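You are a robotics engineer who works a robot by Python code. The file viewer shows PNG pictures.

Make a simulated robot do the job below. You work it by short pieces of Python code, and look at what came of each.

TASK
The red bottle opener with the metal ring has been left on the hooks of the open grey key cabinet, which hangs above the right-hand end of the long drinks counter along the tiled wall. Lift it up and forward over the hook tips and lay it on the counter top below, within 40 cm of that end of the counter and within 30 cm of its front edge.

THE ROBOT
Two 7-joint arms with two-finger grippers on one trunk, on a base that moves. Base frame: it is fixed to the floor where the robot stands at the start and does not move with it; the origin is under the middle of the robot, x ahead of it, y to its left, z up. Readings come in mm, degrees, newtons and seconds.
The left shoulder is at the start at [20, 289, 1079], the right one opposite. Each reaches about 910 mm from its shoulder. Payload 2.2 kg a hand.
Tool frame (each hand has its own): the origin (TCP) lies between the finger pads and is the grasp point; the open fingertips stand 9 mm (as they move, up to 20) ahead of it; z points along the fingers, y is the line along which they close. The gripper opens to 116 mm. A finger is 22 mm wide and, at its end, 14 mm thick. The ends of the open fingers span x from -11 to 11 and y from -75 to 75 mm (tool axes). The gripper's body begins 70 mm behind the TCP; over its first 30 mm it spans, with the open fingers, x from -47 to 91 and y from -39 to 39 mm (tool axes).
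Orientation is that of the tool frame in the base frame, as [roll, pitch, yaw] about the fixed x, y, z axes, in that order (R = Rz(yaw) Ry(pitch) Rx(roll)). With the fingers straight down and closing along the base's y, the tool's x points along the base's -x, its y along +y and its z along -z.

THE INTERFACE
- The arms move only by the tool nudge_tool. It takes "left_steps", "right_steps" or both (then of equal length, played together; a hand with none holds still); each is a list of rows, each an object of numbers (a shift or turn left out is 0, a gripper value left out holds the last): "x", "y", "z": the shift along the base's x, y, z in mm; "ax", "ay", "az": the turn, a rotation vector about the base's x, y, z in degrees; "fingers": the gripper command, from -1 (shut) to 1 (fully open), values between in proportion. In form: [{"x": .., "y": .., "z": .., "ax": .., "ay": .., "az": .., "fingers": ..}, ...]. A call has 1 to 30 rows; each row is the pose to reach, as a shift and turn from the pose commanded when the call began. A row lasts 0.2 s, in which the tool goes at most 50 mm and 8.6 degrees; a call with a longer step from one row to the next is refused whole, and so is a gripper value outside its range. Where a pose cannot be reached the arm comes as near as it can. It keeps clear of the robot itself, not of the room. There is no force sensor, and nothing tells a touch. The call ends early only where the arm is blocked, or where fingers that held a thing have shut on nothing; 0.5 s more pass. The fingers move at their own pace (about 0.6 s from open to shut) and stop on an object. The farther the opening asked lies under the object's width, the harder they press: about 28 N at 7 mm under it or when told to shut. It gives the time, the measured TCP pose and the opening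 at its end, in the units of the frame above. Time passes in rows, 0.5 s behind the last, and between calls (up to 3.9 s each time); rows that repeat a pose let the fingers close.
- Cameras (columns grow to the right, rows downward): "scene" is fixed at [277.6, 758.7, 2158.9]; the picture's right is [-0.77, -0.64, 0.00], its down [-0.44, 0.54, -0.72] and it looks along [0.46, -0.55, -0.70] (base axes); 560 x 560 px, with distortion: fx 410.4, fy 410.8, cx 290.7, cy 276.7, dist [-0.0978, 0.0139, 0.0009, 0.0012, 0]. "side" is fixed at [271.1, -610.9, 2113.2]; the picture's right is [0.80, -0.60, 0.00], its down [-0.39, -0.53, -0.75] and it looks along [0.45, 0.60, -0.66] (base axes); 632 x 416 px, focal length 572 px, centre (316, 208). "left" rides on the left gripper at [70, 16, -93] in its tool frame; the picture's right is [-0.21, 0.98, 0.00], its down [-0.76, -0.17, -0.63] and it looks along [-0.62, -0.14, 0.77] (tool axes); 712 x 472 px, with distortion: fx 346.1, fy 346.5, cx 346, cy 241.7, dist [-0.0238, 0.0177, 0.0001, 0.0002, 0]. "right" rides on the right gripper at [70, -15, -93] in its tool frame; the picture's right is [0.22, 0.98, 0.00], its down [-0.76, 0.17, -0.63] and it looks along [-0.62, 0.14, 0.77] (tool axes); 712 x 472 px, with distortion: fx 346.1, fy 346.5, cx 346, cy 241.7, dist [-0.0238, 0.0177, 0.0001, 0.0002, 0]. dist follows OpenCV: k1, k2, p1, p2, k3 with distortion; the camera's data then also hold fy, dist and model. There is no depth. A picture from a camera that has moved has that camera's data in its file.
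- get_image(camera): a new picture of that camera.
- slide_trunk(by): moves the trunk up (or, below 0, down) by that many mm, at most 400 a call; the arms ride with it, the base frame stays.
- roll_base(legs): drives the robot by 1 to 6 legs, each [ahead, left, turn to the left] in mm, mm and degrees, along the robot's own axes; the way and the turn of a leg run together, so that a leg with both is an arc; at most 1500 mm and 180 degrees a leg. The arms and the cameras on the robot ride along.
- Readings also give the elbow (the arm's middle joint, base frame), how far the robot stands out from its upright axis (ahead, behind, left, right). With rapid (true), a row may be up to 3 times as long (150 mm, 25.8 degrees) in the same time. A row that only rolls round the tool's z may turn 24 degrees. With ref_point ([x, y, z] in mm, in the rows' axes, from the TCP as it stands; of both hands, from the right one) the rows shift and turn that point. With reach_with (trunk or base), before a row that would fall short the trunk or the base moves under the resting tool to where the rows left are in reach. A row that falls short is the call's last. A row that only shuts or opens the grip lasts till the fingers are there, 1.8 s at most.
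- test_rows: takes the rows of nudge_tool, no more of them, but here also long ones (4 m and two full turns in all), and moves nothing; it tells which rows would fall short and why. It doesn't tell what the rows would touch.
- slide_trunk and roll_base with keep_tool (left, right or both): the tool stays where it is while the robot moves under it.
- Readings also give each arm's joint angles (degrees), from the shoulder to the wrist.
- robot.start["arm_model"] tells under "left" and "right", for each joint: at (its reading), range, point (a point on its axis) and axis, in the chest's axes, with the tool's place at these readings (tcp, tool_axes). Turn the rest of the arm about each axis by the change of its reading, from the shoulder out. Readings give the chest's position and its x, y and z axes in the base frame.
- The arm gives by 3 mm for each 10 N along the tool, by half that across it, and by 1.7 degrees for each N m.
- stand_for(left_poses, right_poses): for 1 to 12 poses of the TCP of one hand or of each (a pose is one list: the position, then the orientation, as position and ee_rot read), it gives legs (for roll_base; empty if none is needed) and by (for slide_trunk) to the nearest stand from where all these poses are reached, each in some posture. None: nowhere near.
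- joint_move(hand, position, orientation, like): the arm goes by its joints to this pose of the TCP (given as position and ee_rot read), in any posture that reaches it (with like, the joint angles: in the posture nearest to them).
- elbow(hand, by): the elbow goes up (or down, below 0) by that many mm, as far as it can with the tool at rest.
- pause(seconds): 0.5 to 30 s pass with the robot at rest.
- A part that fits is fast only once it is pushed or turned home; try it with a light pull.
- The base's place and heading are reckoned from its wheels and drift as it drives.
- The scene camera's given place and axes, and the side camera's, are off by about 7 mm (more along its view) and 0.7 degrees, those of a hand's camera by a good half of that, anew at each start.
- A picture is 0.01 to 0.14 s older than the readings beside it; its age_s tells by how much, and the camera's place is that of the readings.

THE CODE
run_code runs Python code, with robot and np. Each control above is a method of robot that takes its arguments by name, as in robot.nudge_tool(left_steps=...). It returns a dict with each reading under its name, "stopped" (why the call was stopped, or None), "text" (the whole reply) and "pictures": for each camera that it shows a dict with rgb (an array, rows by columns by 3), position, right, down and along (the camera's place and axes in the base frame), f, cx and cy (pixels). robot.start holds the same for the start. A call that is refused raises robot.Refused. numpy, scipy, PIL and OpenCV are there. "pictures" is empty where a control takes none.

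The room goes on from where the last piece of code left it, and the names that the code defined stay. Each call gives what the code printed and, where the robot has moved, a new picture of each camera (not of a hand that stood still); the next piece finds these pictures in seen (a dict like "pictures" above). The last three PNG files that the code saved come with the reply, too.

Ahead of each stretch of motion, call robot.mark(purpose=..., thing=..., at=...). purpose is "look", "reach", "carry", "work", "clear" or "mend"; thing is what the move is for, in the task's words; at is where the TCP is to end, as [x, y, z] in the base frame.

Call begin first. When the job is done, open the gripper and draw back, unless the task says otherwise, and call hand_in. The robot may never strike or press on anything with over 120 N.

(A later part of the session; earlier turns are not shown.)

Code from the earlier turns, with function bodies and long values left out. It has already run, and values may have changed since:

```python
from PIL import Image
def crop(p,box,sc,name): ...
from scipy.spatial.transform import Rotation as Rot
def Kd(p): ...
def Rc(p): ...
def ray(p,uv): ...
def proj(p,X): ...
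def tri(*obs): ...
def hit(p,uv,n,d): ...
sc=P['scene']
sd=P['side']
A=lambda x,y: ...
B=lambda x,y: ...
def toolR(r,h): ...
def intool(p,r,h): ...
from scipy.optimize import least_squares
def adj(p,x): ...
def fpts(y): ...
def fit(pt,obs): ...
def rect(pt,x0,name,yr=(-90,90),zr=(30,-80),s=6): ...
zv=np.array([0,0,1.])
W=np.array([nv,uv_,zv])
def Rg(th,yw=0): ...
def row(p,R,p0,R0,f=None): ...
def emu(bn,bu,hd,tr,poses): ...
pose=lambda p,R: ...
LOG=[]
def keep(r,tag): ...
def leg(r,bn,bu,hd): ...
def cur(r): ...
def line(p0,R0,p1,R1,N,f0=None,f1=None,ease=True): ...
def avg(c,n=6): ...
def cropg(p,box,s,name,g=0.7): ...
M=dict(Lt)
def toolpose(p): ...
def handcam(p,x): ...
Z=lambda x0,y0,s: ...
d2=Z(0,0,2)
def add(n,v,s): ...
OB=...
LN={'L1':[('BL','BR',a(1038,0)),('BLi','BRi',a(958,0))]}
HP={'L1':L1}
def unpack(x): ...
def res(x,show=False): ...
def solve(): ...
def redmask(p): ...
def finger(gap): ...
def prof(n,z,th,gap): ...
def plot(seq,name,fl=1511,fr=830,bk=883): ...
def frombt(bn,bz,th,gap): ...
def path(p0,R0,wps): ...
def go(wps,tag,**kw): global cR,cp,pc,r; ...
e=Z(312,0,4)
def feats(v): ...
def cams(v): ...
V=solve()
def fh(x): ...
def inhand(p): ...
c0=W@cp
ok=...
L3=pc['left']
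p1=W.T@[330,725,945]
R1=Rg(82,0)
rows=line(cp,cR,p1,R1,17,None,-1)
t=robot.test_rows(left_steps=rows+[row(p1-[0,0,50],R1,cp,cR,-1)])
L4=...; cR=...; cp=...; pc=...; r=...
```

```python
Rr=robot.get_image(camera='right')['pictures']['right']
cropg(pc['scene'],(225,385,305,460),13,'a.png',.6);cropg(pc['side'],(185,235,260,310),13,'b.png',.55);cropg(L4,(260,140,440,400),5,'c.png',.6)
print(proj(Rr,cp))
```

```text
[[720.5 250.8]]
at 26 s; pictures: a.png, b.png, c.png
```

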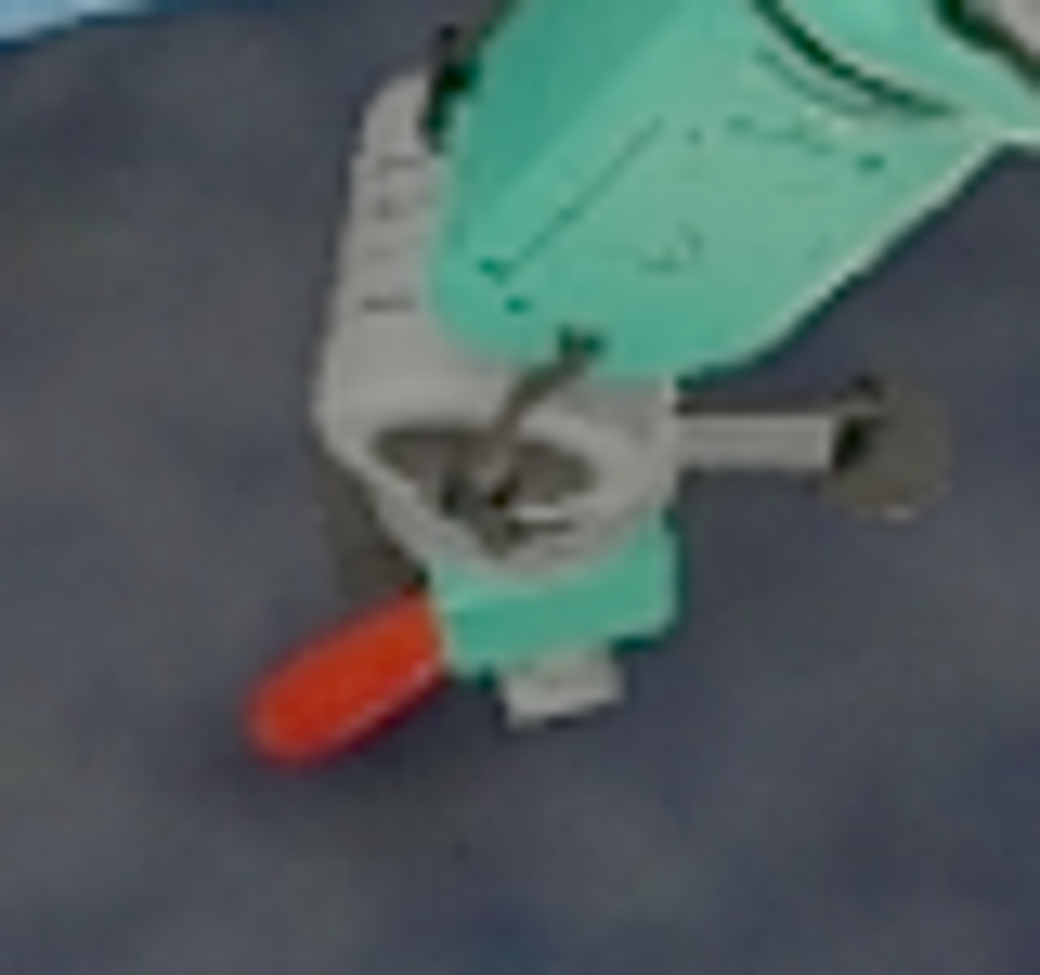

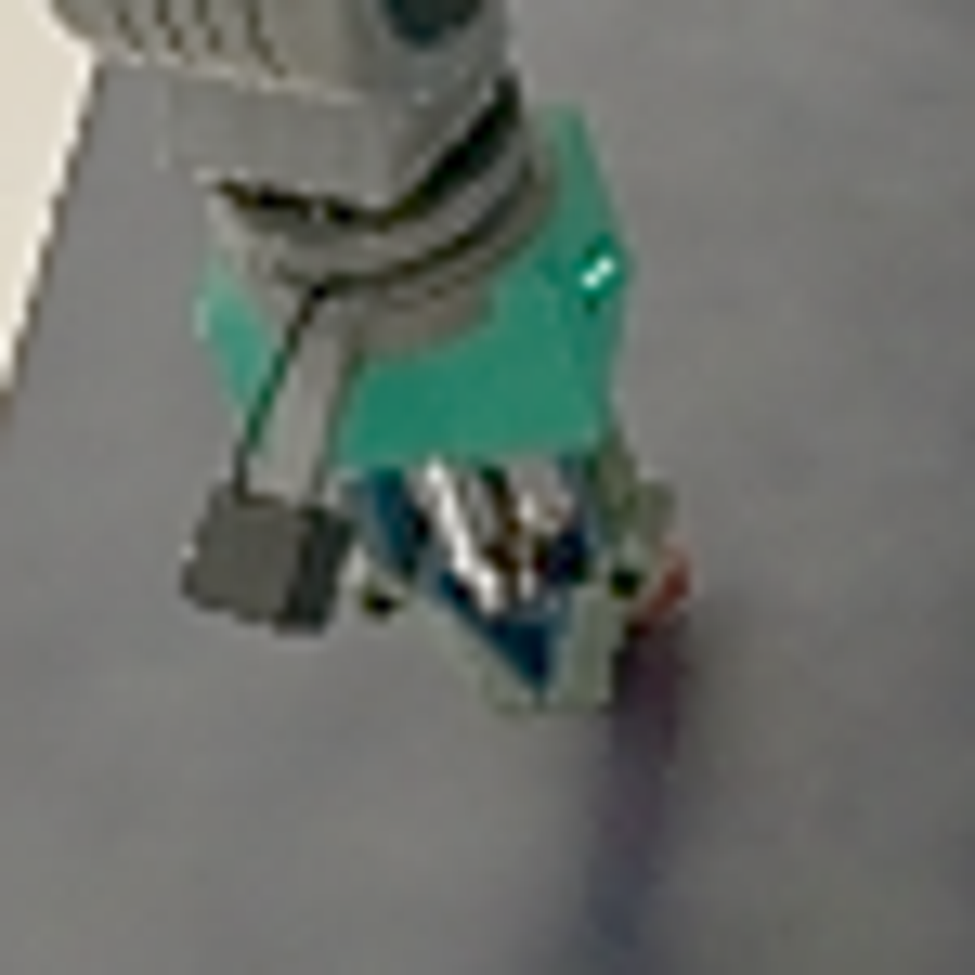

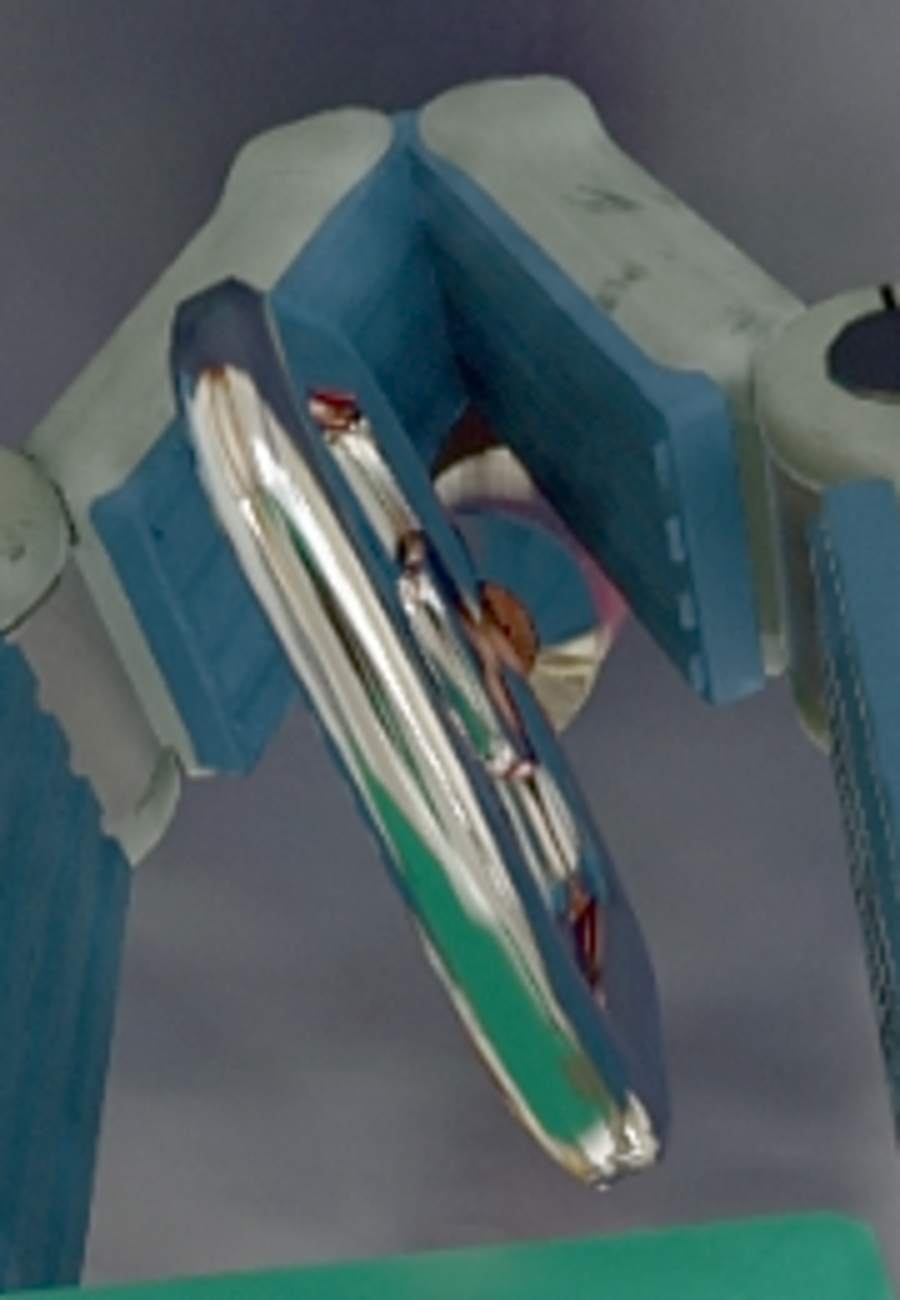

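```python
HP.update(T=LOG[1][2]['left'],Bs=LOG[2][2]['left'],L3=L3,L4=L4)
for k in('T','Bs','L3','L4'):add('d'+k,np.zeros(6),[.5]*3+[.1]*3)
add('s0',np.zeros(3),[10,10,1]);add('s2',np.zeros(3),[8,8,1]);add('edge',[172,895,520],30)
add('f0',[0.3,15,16,-20,12,28,-22.5,11],[1,1,1,1,.5,1,1,.4])
def drift(p,s):
    R=Rot.from_euler('z',s[2],degrees=True).as_matrix();q=dict(p);q['position']=R@p['position']+[s[0],s[1],0]
    for k in('right','down','along'):q[k]=R@p[k]
    return q
def cams(v):
    cm={'sd':adj(sd,v['sd']),'sc':adj(sc,v['sc'])}
    for k,p in HP.items():
        cm[k]=adj(handcam(p,v['h']),v['d'+k])
        if k=='T':cm[k]=drift(cm[k],v['s0'])
        if k in('L3','L4'):cm[k]=drift(cm[k],v['s2'])
    return cm
feats1=feats
def feats(v):
    F=feats1(v);k=-np.tan(np.radians(v['cab'][3]));z=v['ctz'][0]
    for nm,n in(('ef',v['edge'][0]),('eb',v['edge'][1])):
        F[nm+'0']=W.T@[n,700,z-1.5];F[nm+'1']=W.T@[n+k*1000,1700,z-1.5]
    t,R=toolpose(drift(L4,v['s2']));F['k8'],F['k9']=t+fpts(v['f0'])[8:]@R.T
    return F
OB['T']=dict(cb=d2(569,556),ca=d2(504,707),cd=d2(716,753),cc=d2(823,626));OB['Bs']=dict(ca=d2(901,269),cd=d2(1337,184));OB['L3']=dict(cd=d2(391,179));OB['L4']=dict(cc=d2(287,641))
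g=Z(185,235,13);OB['sd'].update(k8=g(624,582),k9=g(378,604))
LN['L3']=[('ef0','ef1',d2(*q)) for q in[(1064,0),(886,380),(697,779)]]+[('eb0','eb1',d2(*q)) for q in[(301,0),(391,512)]]
LN['L4']=[('ef0','ef1',d2(*q)) for q in[(1423,336),(1180,790)]]+[('eb0','eb1',d2(*q)) for q in[(0,789),(168,882)]]
LN['L2']+=[('eb0','eb1',e(714,0)),('eb0','eb1',e(692,700))]
V2=solve();F2=feats(V2);CM2=cams(V2)
X,er=tri((CM2['sc'],Z(225,385,13)(280,728)),(CM2['sd'],g(645,590)));print('handle end',W@X,er)
t4,R4=toolpose(drift(L4,V2['s2']));print(W@t4,R4.T@(X-t4))
X,er=tri((CM2['sc'],Z(225,385,13)(262,742)),(CM2['L4'],Z(260,140,5)(480,605)));print('handle end',W@X,er,R4.T@(X-t4))
```

```text
sd {'BR': [-0.3, -0.1], 'BRb': [-0.3, -0.0], 'TR': [0.1, 0.1], 'TRb': [0.1, 0.1], 't01': [-0.1, 0.1], 't02': [-0.3, -0.4], 't03': [-0.1, -0.8], 'r01': [1.0, -0.3], 'r02': [0.7, -0.6], 't11': [-0.1, 0.2], 't12': [0.1, -0.0], 't13': [-0.5, -0.3], 'r11': [-0.3, 0.0], 'r12': [-0.1, -0.0], 'ca': [0.4, 0.0], 'cb': [-0.0, -0.2], 'cc': [-0.3, 0.2], 'fer': [-0.6, 0.7], 'end': [0.0, -0.0], 'door': [-0.3, 0.5], 'BLb': [-0.2, -0.1], 'k8': [0.4, -0.0], 'k9': [-0.4, -0.0]}
sc {'BR': [0.4, 0.2], 'TR': [0.6, -0.2], 'TRb': [-0.6, 0.2], 'TLb': [-0.1, -0.3], 't01': [-0.1, 0.6], 't02': [0.2, 0.4], 't03': [0.4, 0.6], 'ca': [0.3, -0.4], 'cb': [0.5, -0.3], 'cc': [-0.6, 0.8], 'cd': [-0.5, -0.8], 'fer': [-0.3, -0.4], 'end': [0.0, 0.0], 'BRbi': [-0.4, -0.3], 'BRi': [0.0, 0.0]}
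L1 {'BL': [0.0, -0.4], 'BLi': [0.3, -0.1], 't03': [-0.7, -0.2], 'r03': [0.5, 0.1], 'r02': [-0.2, 0.2], 'r01': [0.3, -0.2], 'ca': [0.1, -0.6], 'cc': [-0.4, -0.5], 'cd': [0.6, -0.2], 'fer': [-0.2, 0.6], 'door': [-0.3, 0.4], 'p_tab': [-0.0, -0.2], 'p_hl': [0.0, 0.5]}
L2 {'BL': [0.1, -0.3], 'BLi': [0.0, 0.6], 'BLb': [-0.4, -0.0], 't03': [-0.1, -0.3], 't02': [-0.0, -0.5], 'r03': [0.2, 0.2], 'ca': [0.5, 0.6], 'cc': [-0.3, -0.1], 'cd': [-0.0, 0.4], 'fer': [-0.1, -0.3], 'p_tab': [0.0, 0.1], 'p_hl': [-0.0, -0.4]}
T {'cb': [0.4, 0.0], 'ca': [-0.1, -0.1], 'cd': [-0.0, 0.0], 'cc': [-0.2, -0.2]}
Bs {'ca': [0.4, -0.2], 'cd': [-0.4, 0.1]}
L3 {'cd': [0.8, 0.1]}
L4 {'cc': [-0.0, -0.1]}
L1 BL [np.float64(0.3364306204948267)]
L1 BLi [np.float64(-0.2599129126566203)]
L2 BL [np.float64(0.4977921184321225)]
L2 BLi [np.float64(-0.013101142275726249)]
L2 BLb [np.float64(-0.3304564467420763)]
L2 eb0 [np.float64(0.7565684435672692)]
L2 eb0 [np.float64(-0.032311634217082566)]
L3 ef0 [np.float64(-0.1777254347696637)]
L3 ef0 [np.float64(-0.07678185993483294)]
L3 ef0 [np.float64(0.557303475783271)]
L3 eb0 [np.float64(-0.5117788645834205)]
L3 eb0 [np.float64(-0.3786863703370318)]
L4 ef0 [np.float64(0.3549894697367214)]
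L4 ef0 [np.float64(-0.5840623392786545)]
L4 eb0 [np.float64(-0.1467029728708389)]
L4 eb0 [np.float64(-0.682823746827598)]
fs [[0.1 0.2]
 [0.4 0.7]]
fs [[ 0.2  0.2]
 [ 0.1 -0.4]]
sd [ 4.8  2.6 -0.8  0.1 -0.3  0.6] +- [3.9 3.4 2.1 0.1 0.1 0.2]
sc [-11.2   7.3  -2.6   0.3  -0.6  -0.2] +- [6.2 6.1 4.3 0.2 0.2 0.3]
h [-6.9 -2.1  2.5  0.3 -0.2 -0.2] +- [0.7 0.3 1.1 0.1 0.1 0.1]
fo [ 65.   51.8   9.2 -28.4  11.6  61.2 -36.   10.7] +- [0.7 0.6 0.6 0.7 0.7 1.  1.  0.2]
fn [ 20.2  26.6  18.7 -20.7  11.9  38.4 -23.7  10.9] +- [0.3 0.3 0.7 0.7 0.7 0.5 1.  0.2]
cab [ 831.2  648.3 1499.6   -0.5  298.4  358.3   70.4   11.7] +- [0.8 1.1 1.1 0.2 1.6 1.3 0.8 0.6]
hk [ 52.5  22.8  84.6  48.7  96.2 109.6] +- [0.4 0.5 0.6 0.7 0.6 0.7]
ca [833.4 611. ] +- [1.2 1.1]
cb [559.3 598.3] +- [1.7 1.8]
cc [541.7 867.2] +- [1.4 1.6]
cd [815.1 881.9] +- [1.5 1.5]
ctz [879.3] +- [1.7]
fer [ 860.5  487.9 1519.4] +- [1.2 0.8 1.4]
end [ 862.9  576.5 1523.3] +- [1.4 1.9 1.8]
door [ 807.9  639.4 1497.5] +- [2.4 5.4 4.2]
ind [53.2] +- [0.6]
dL1 [ 0.2  0.   0.1 -0.1  0.   0. ] +- [0.3 0.3 0.3 0.1 0.1 0.1]
dL2 [-0.1 -0.4 -0.3  0.   0.  -0. ] +- [0.3 0.3 0.3 0.1 0.1 0.1]
p_tab [ 860.5  463.8 1517.1] +- [2.  0.8 2.3]
p_hl [ 855.5  479.4 1522.2] +- [1.9 0.8 2.2]
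f2 [ 26.5  30.   19.  -21.   12.   42.1 -25.   11. ] +- [1.  1.  1.  1.  0.5 0.6 0.8 0.4]
dT [-0.  0. -0.  0.  0. -0.] +- [0.5 0.5 0.5 0.1 0.1 0.1]
dBs [ 0.  -0.  -0.1 -0.   0.  -0. ] +- [0.5 0.5 0.5 0.1 0.1 0.1]
dL3 [-0.  0. -0.  0.  0.  0.] +- [0.5 0.5 0.5 0.1 0.1 0.1]
dL4 [ 0.  -0.   0.1 -0.  -0.  -0. ] +- [0.5 0.5 0.5 0.1 0.1 0.1]
s0 [-2.2  4.7  0.3] +- [3.2 6.  0.3]
s2 [-1.4 -0.6  0.6] +- [2.1 3.5 0.2]
edge [175.3 897.  520. ] +- [ 2.6  2.  30. ]
f0 [  0.3  15.   16.  -20.   12.   27.1 -22.5  11. ] +- [1.  1.  1.  1.  0.5 0.8 0.9 0.4]
handle end [332.7 793.7 881.8] [0.7, 0.7]
[322.8 728.4 942.9] [-65.1  -2.4  62.1]
handle end [335.1 799.8 885.4] [5.5, 5.5] [-71.2  -5.4  58.9]
at 26 s; pictures: none, as the robot has not moved
```

```python
c0=W@cp
robot.mark(purpose='carry',thing='red bottle opener',at=[float(a_) for a_ in W.T@(c0+[1,-13,-42])])
go([(c0+[0,-3,-6],Rg(83),1,-1),(c0+[0,-9,-22],Rg(86),2,-1),(c0+[1,-12,-36],Rg(89),2,-1),(c0+[1,-13,-42],Rg(90),2,-1)],'down')
cropg(pc['scene'],(225,385,305,460),10,'a.png',.6);cropg(pc['side'],(185,235,270,320),10,'b.png',.55);cropg(pc['left'],(200,60,500,400),4,'c.png',.6)
```

```text
down stopped None tcp [332.9 712.4 900.1] [-179.9, 0.1, -127.3] gap 0.1 elbow [ 241.7  567.6 1404.3] [107.5, 12.8, -13.1, 84.0, 21.4, -24.2, 27.5] base [111.4, -1.5, -10.4] chest [114.5, -1.1, 1326.8]
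cmd [331. 712. 903.] by camera [333.  712.7 900.2]
at 28 s; pictures: scene, left, side, a.png, b.png, c.png
```

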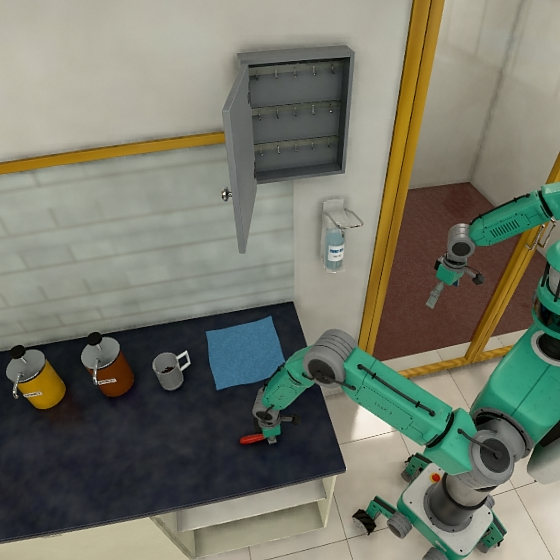

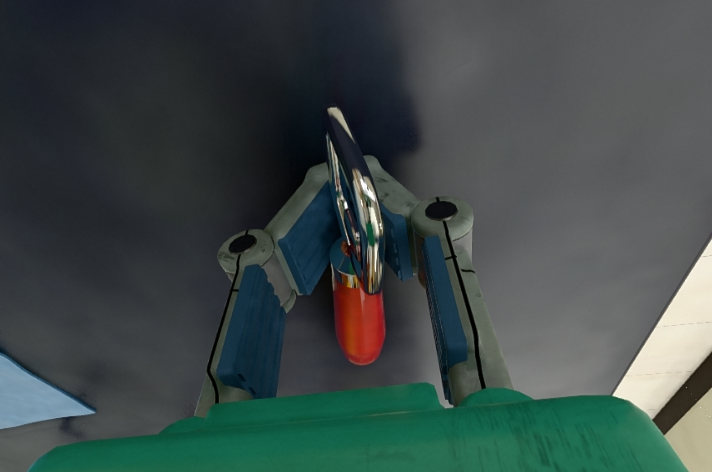

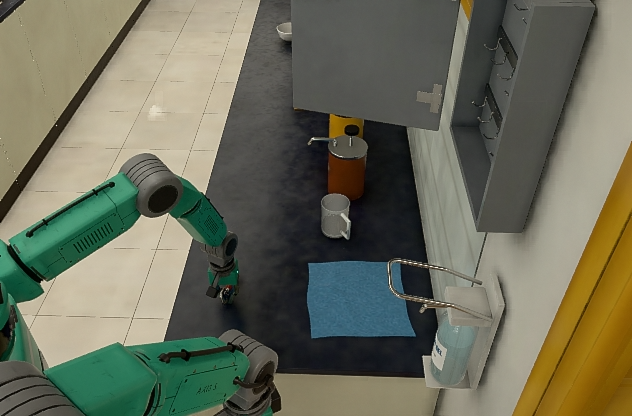

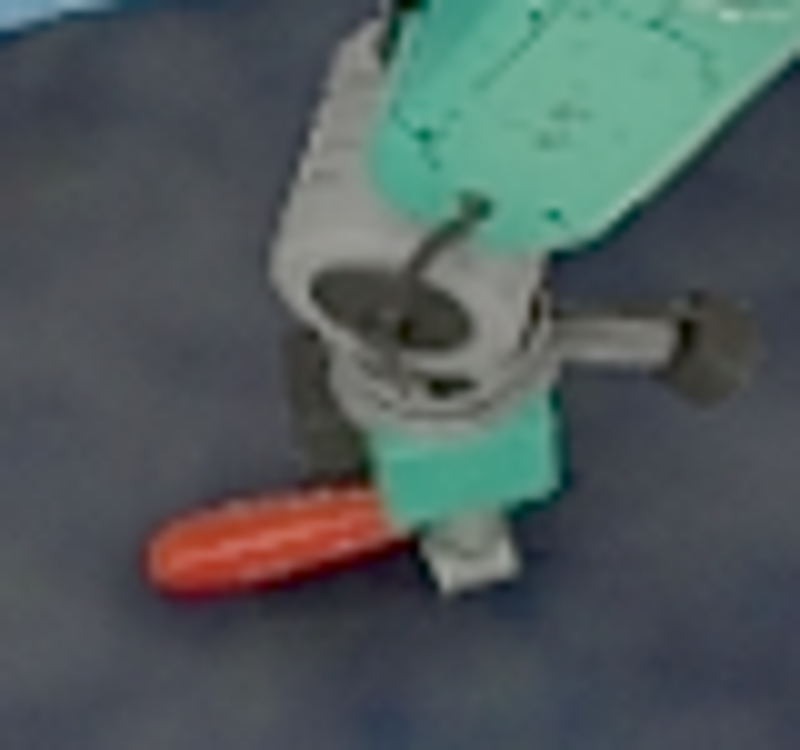

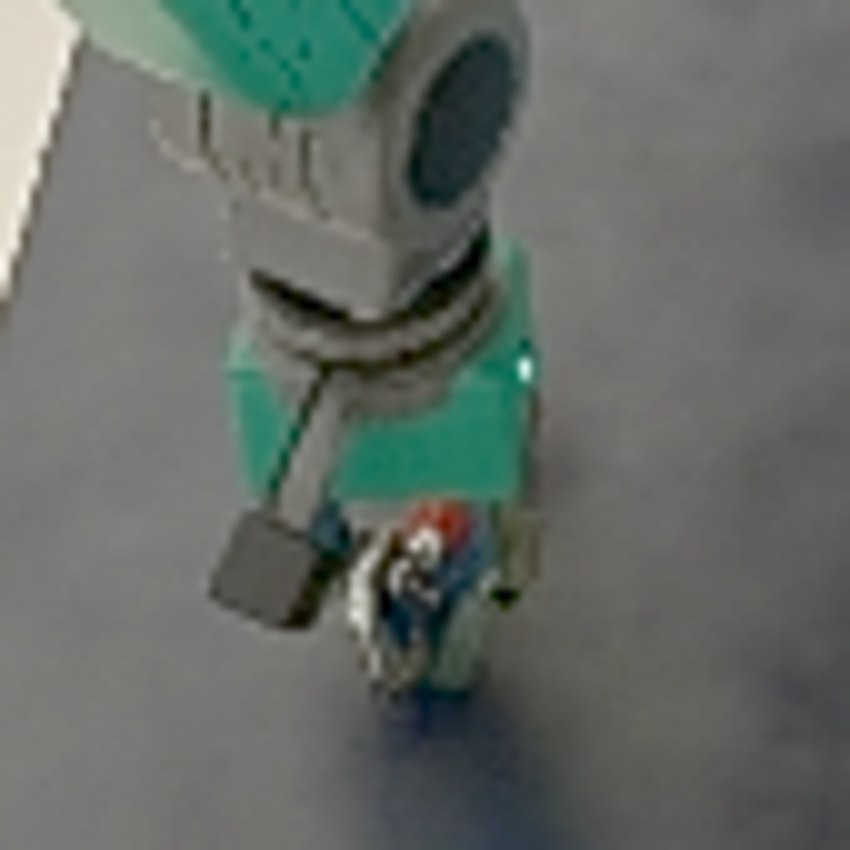

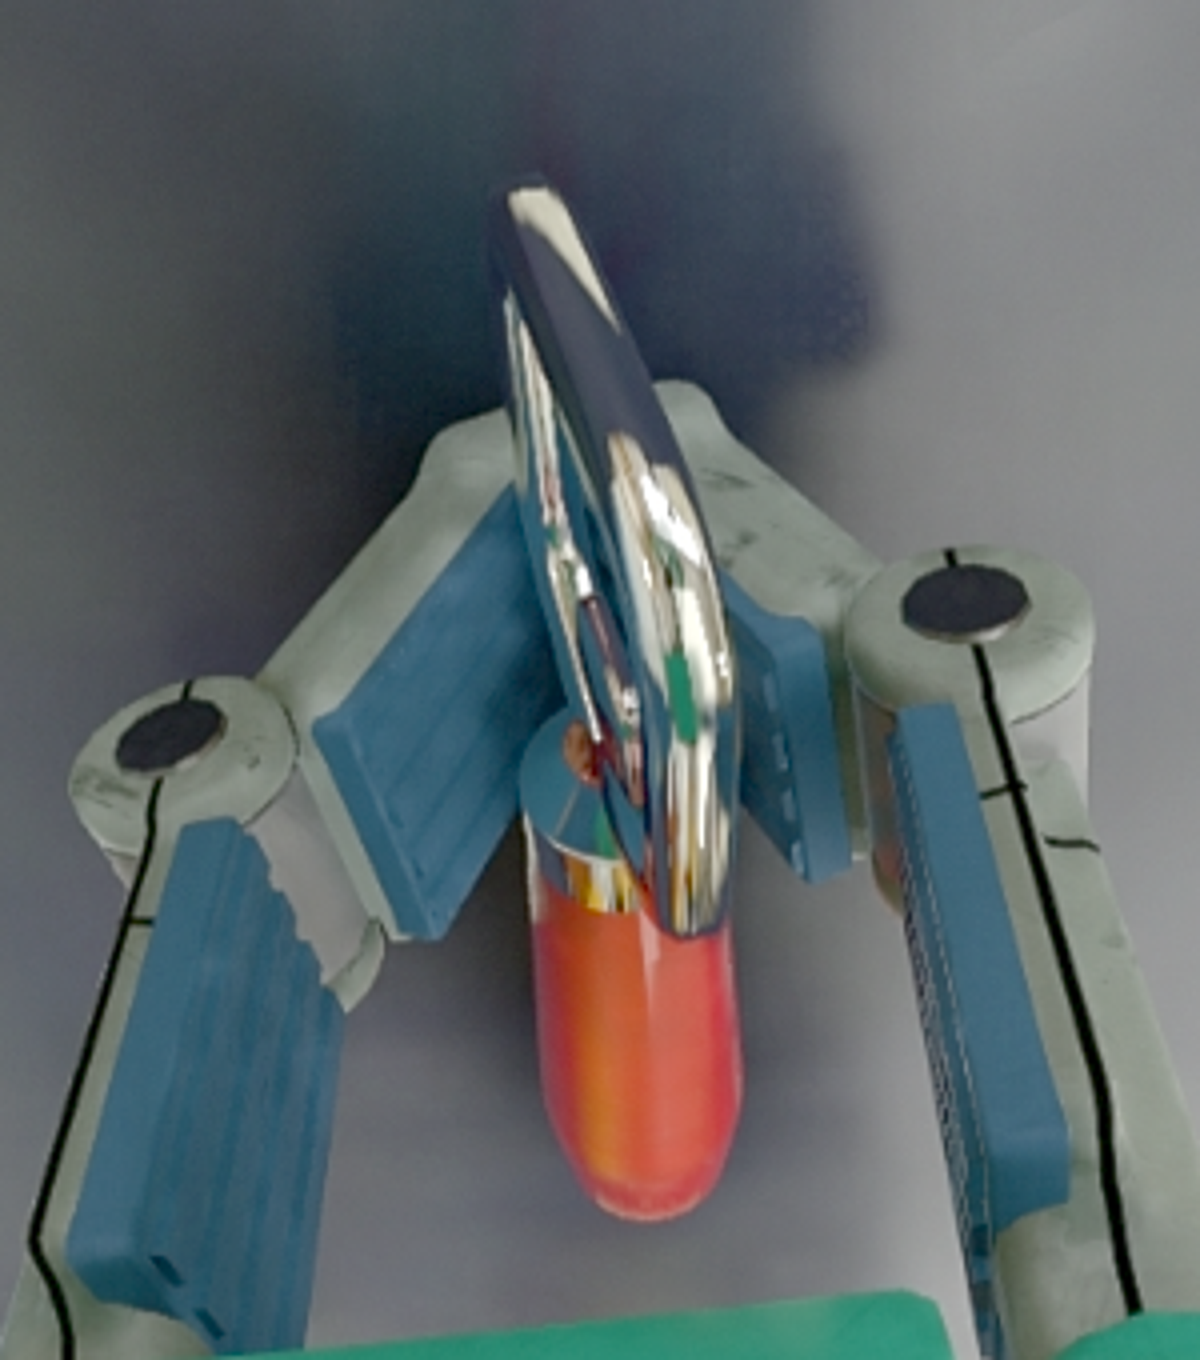

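```python
c0=W@cp
robot.mark(purpose='clear',thing='red bottle opener',at=[float(a_) for a_ in W.T@(c0+[-70,-70,170])])
go([(c0+[0,0,.5],cR,1,-0.77),(c0+[0,0,1],cR,1,-0.7),(c0+[0,0,1.5],cR,1,-0.55),(c0+[0,0,2],cR,1,-0.3),(c0+[0,0,3],cR,1,0.2)],'open')
cropg(pc['scene'],(225,385,305,460),10,'a.png',.6);cropg(pc['side'],(185,235,270,320),10,'b.png',.55)
```

```text
open stopped None tcp [332.6 712.9 904.6] [-180.0, -0.1, -127.3] gap 67.6 elbow [ 241.2  565.3 1406.4] [107.9, 12.9, -13.2, 84.1, 21.3, -25.0, 27.5] base [111.4, -1.5, -10.4] chest [114.3, -1.2, 1326.8]
cmd [331. 712. 906.] by camera [331.3 713.7 904.7]
at 30 s; pictures: scene, left, side, a.png, b.png
```

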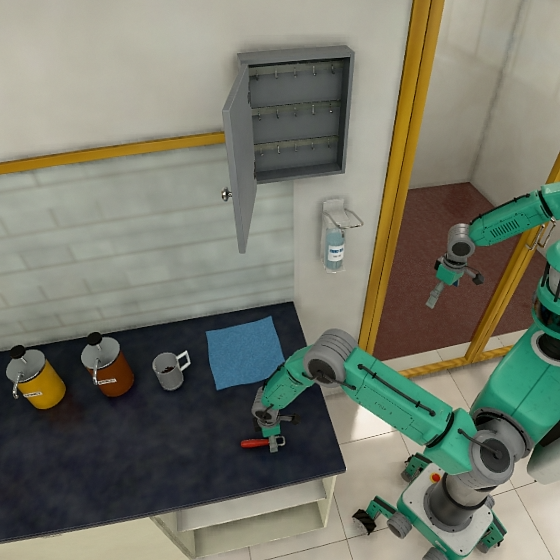

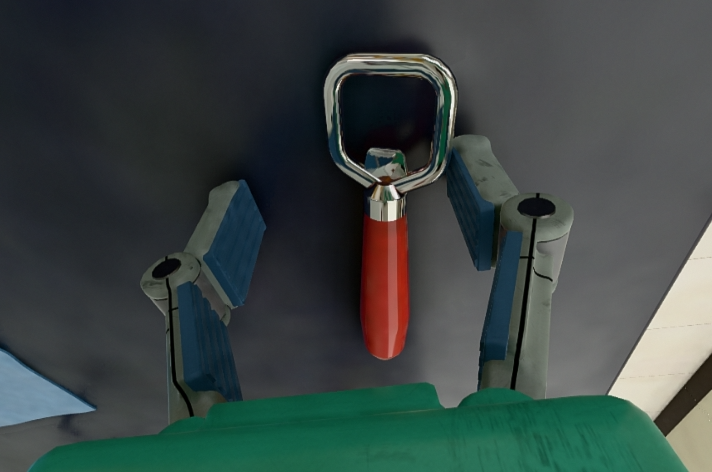

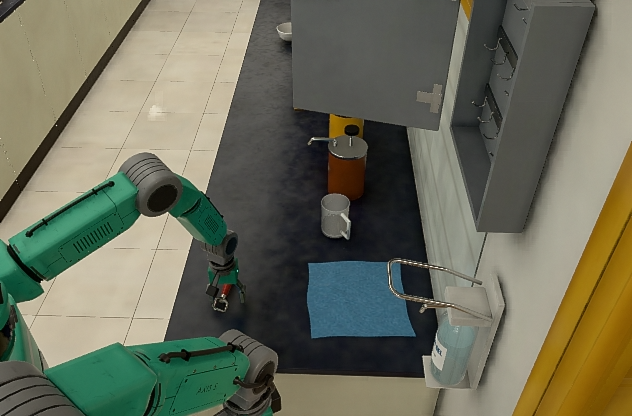

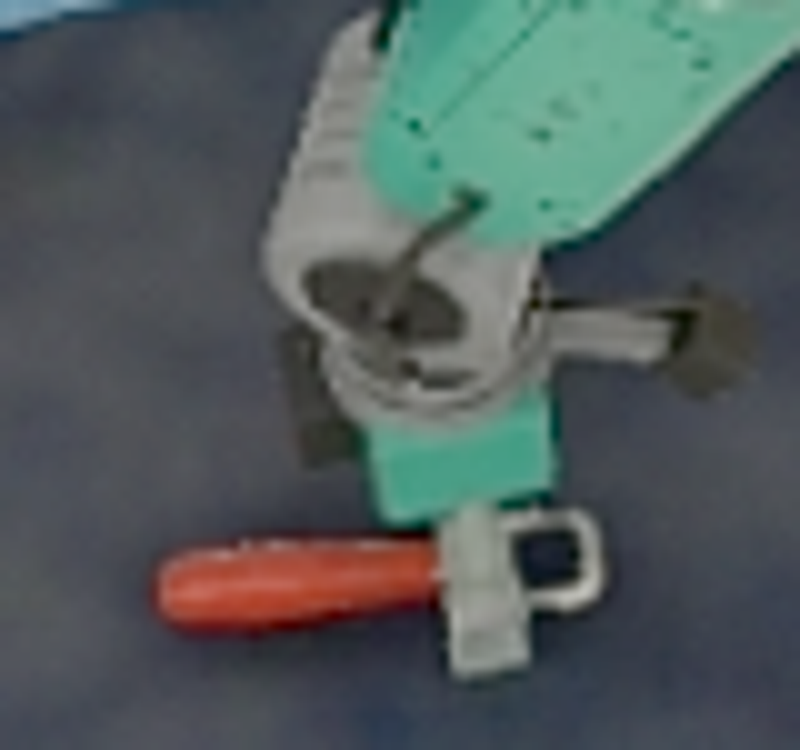

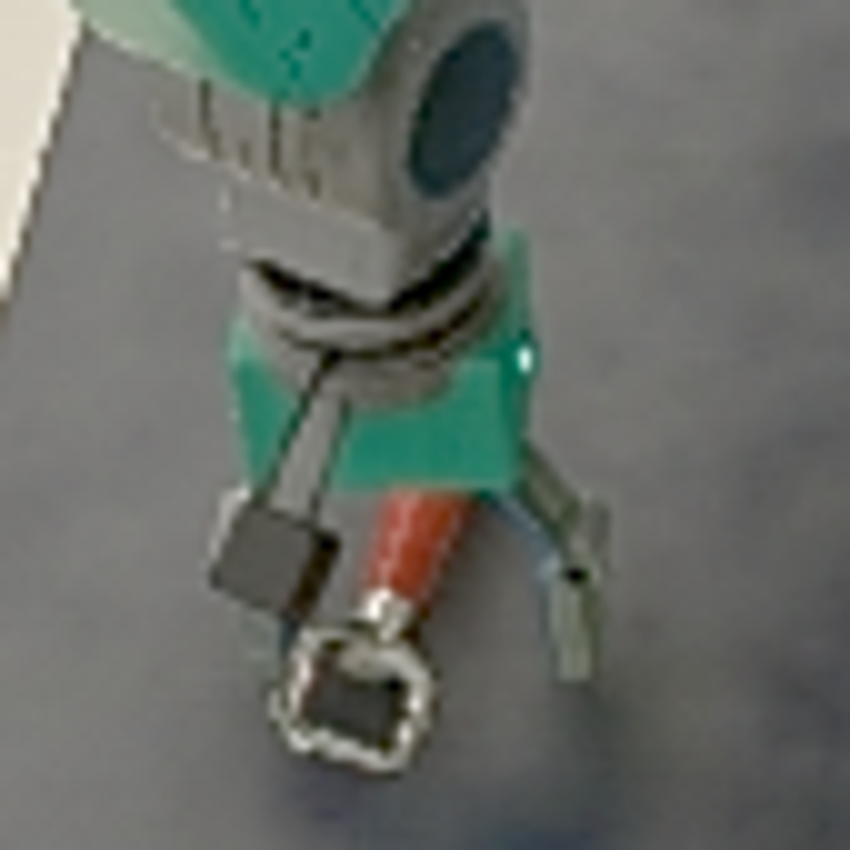

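```python
c0=W@cp
go([(c0,cR,1,1),(c0+[0,0,50],cR,2,1),(c0+[-70,-70,167],cR,5,1)],'clear')
cropg(pc['scene'],(215,400,355,500),8,'a.png',.6);cropg(pc['side'],(185,255,270,340),10,'b.png',.55)
d=np.abs(pc['scene']['rgb'].astype(int)-sc['rgb']).max(2);Image.fromarray(np.clip(d*4,0,255).astype(np.uint8)).save('c.png')
```

```text
clear stopped None tcp [ 262.6  642.8 1071.2] [-180.0, 0.0, -127.3] gap 114.5 elbow [ 180.5  498.2 1578.7] [138.4, 6.9, -19.8, 116.2, 21.0, -23.6, 24.5] base [111.2, -1.5, -10.4] chest [114.0, -1.2, 1326.9]
cmd [ 261.  642. 1073.] by camera [ 262.1  643.1 1071.4]
at 33 s; pictures: scene, left, side, a.png, b.png, c.png
```

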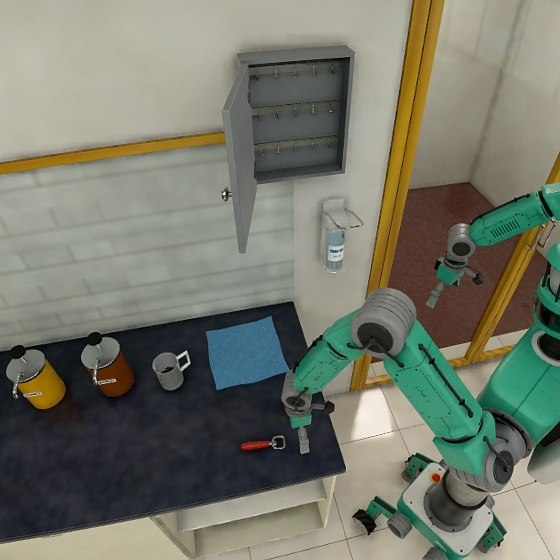

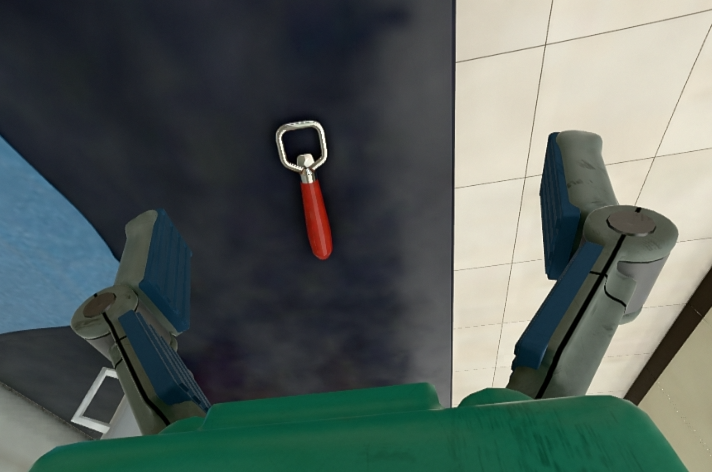

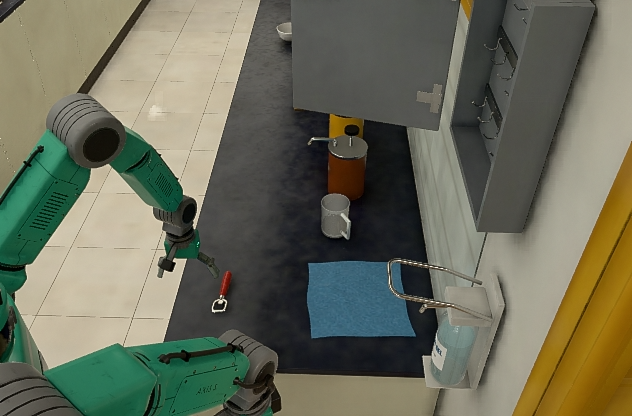

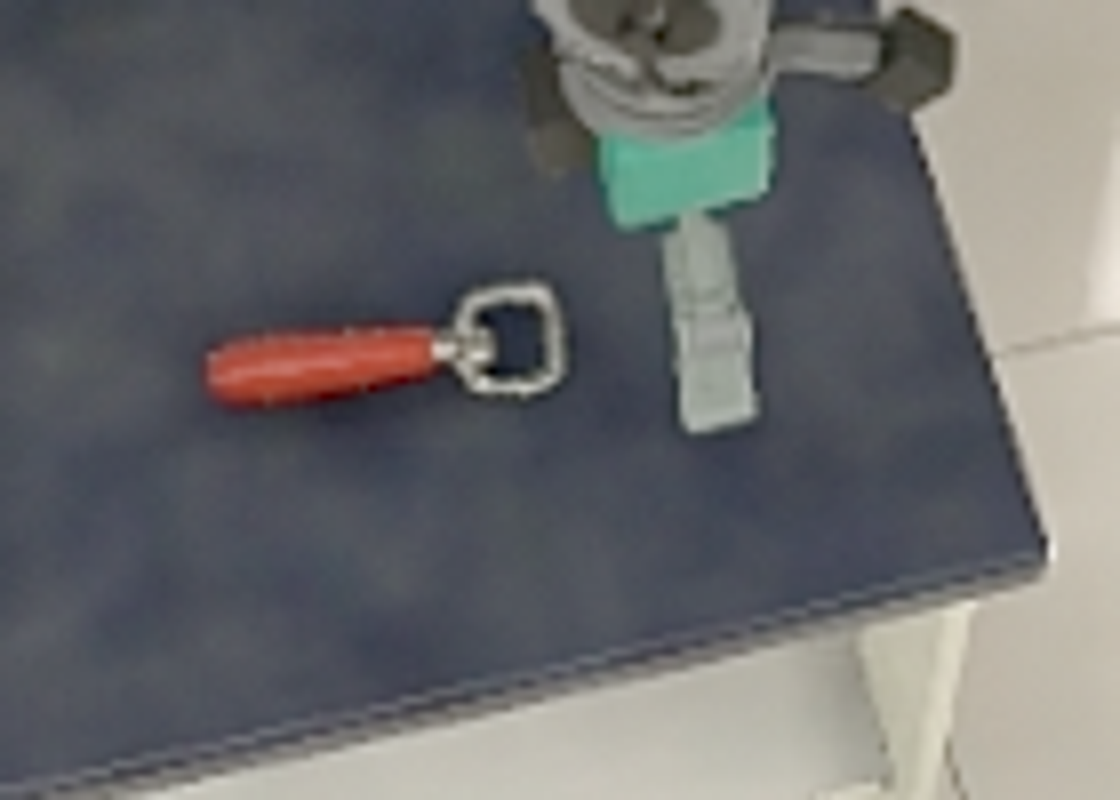

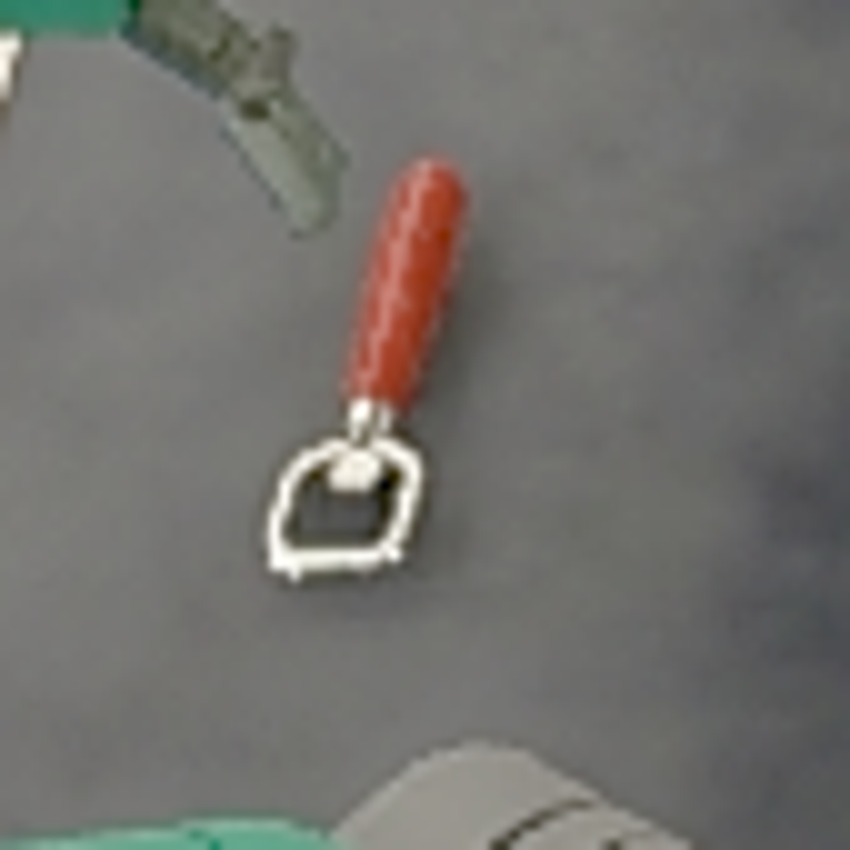

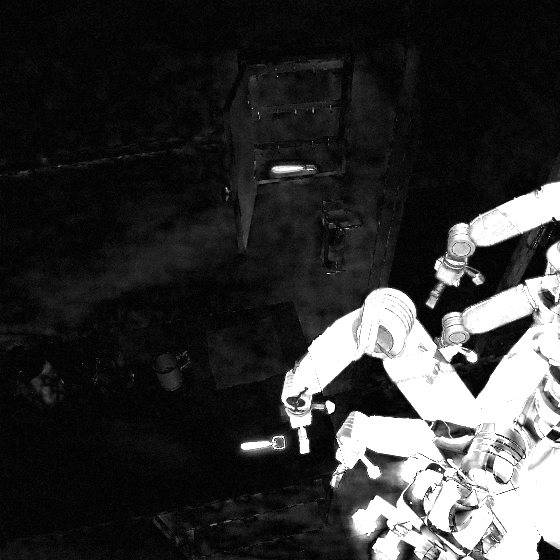

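```python
q=Z(215,400,8);cor=W@hit(CM2['sc'],q(1049,555),zv,879)
for n,u in[('handle end',q(206,372)),('ring back',q(545,283)),('ring front',q(560,385))]:print(n,'from front, from end',(W@hit(CM2['sc'],u,zv,886)-cor)[:2])
```

```text
handle end from front, from end [144.  302.9]
ring back from front, from end [149.8 164. ]
ring front from front, from end [107.  167.4]
at 33 s; pictures: none, as the robot has not moved
```

Request:
hand_in()

```text
Handed in.
```

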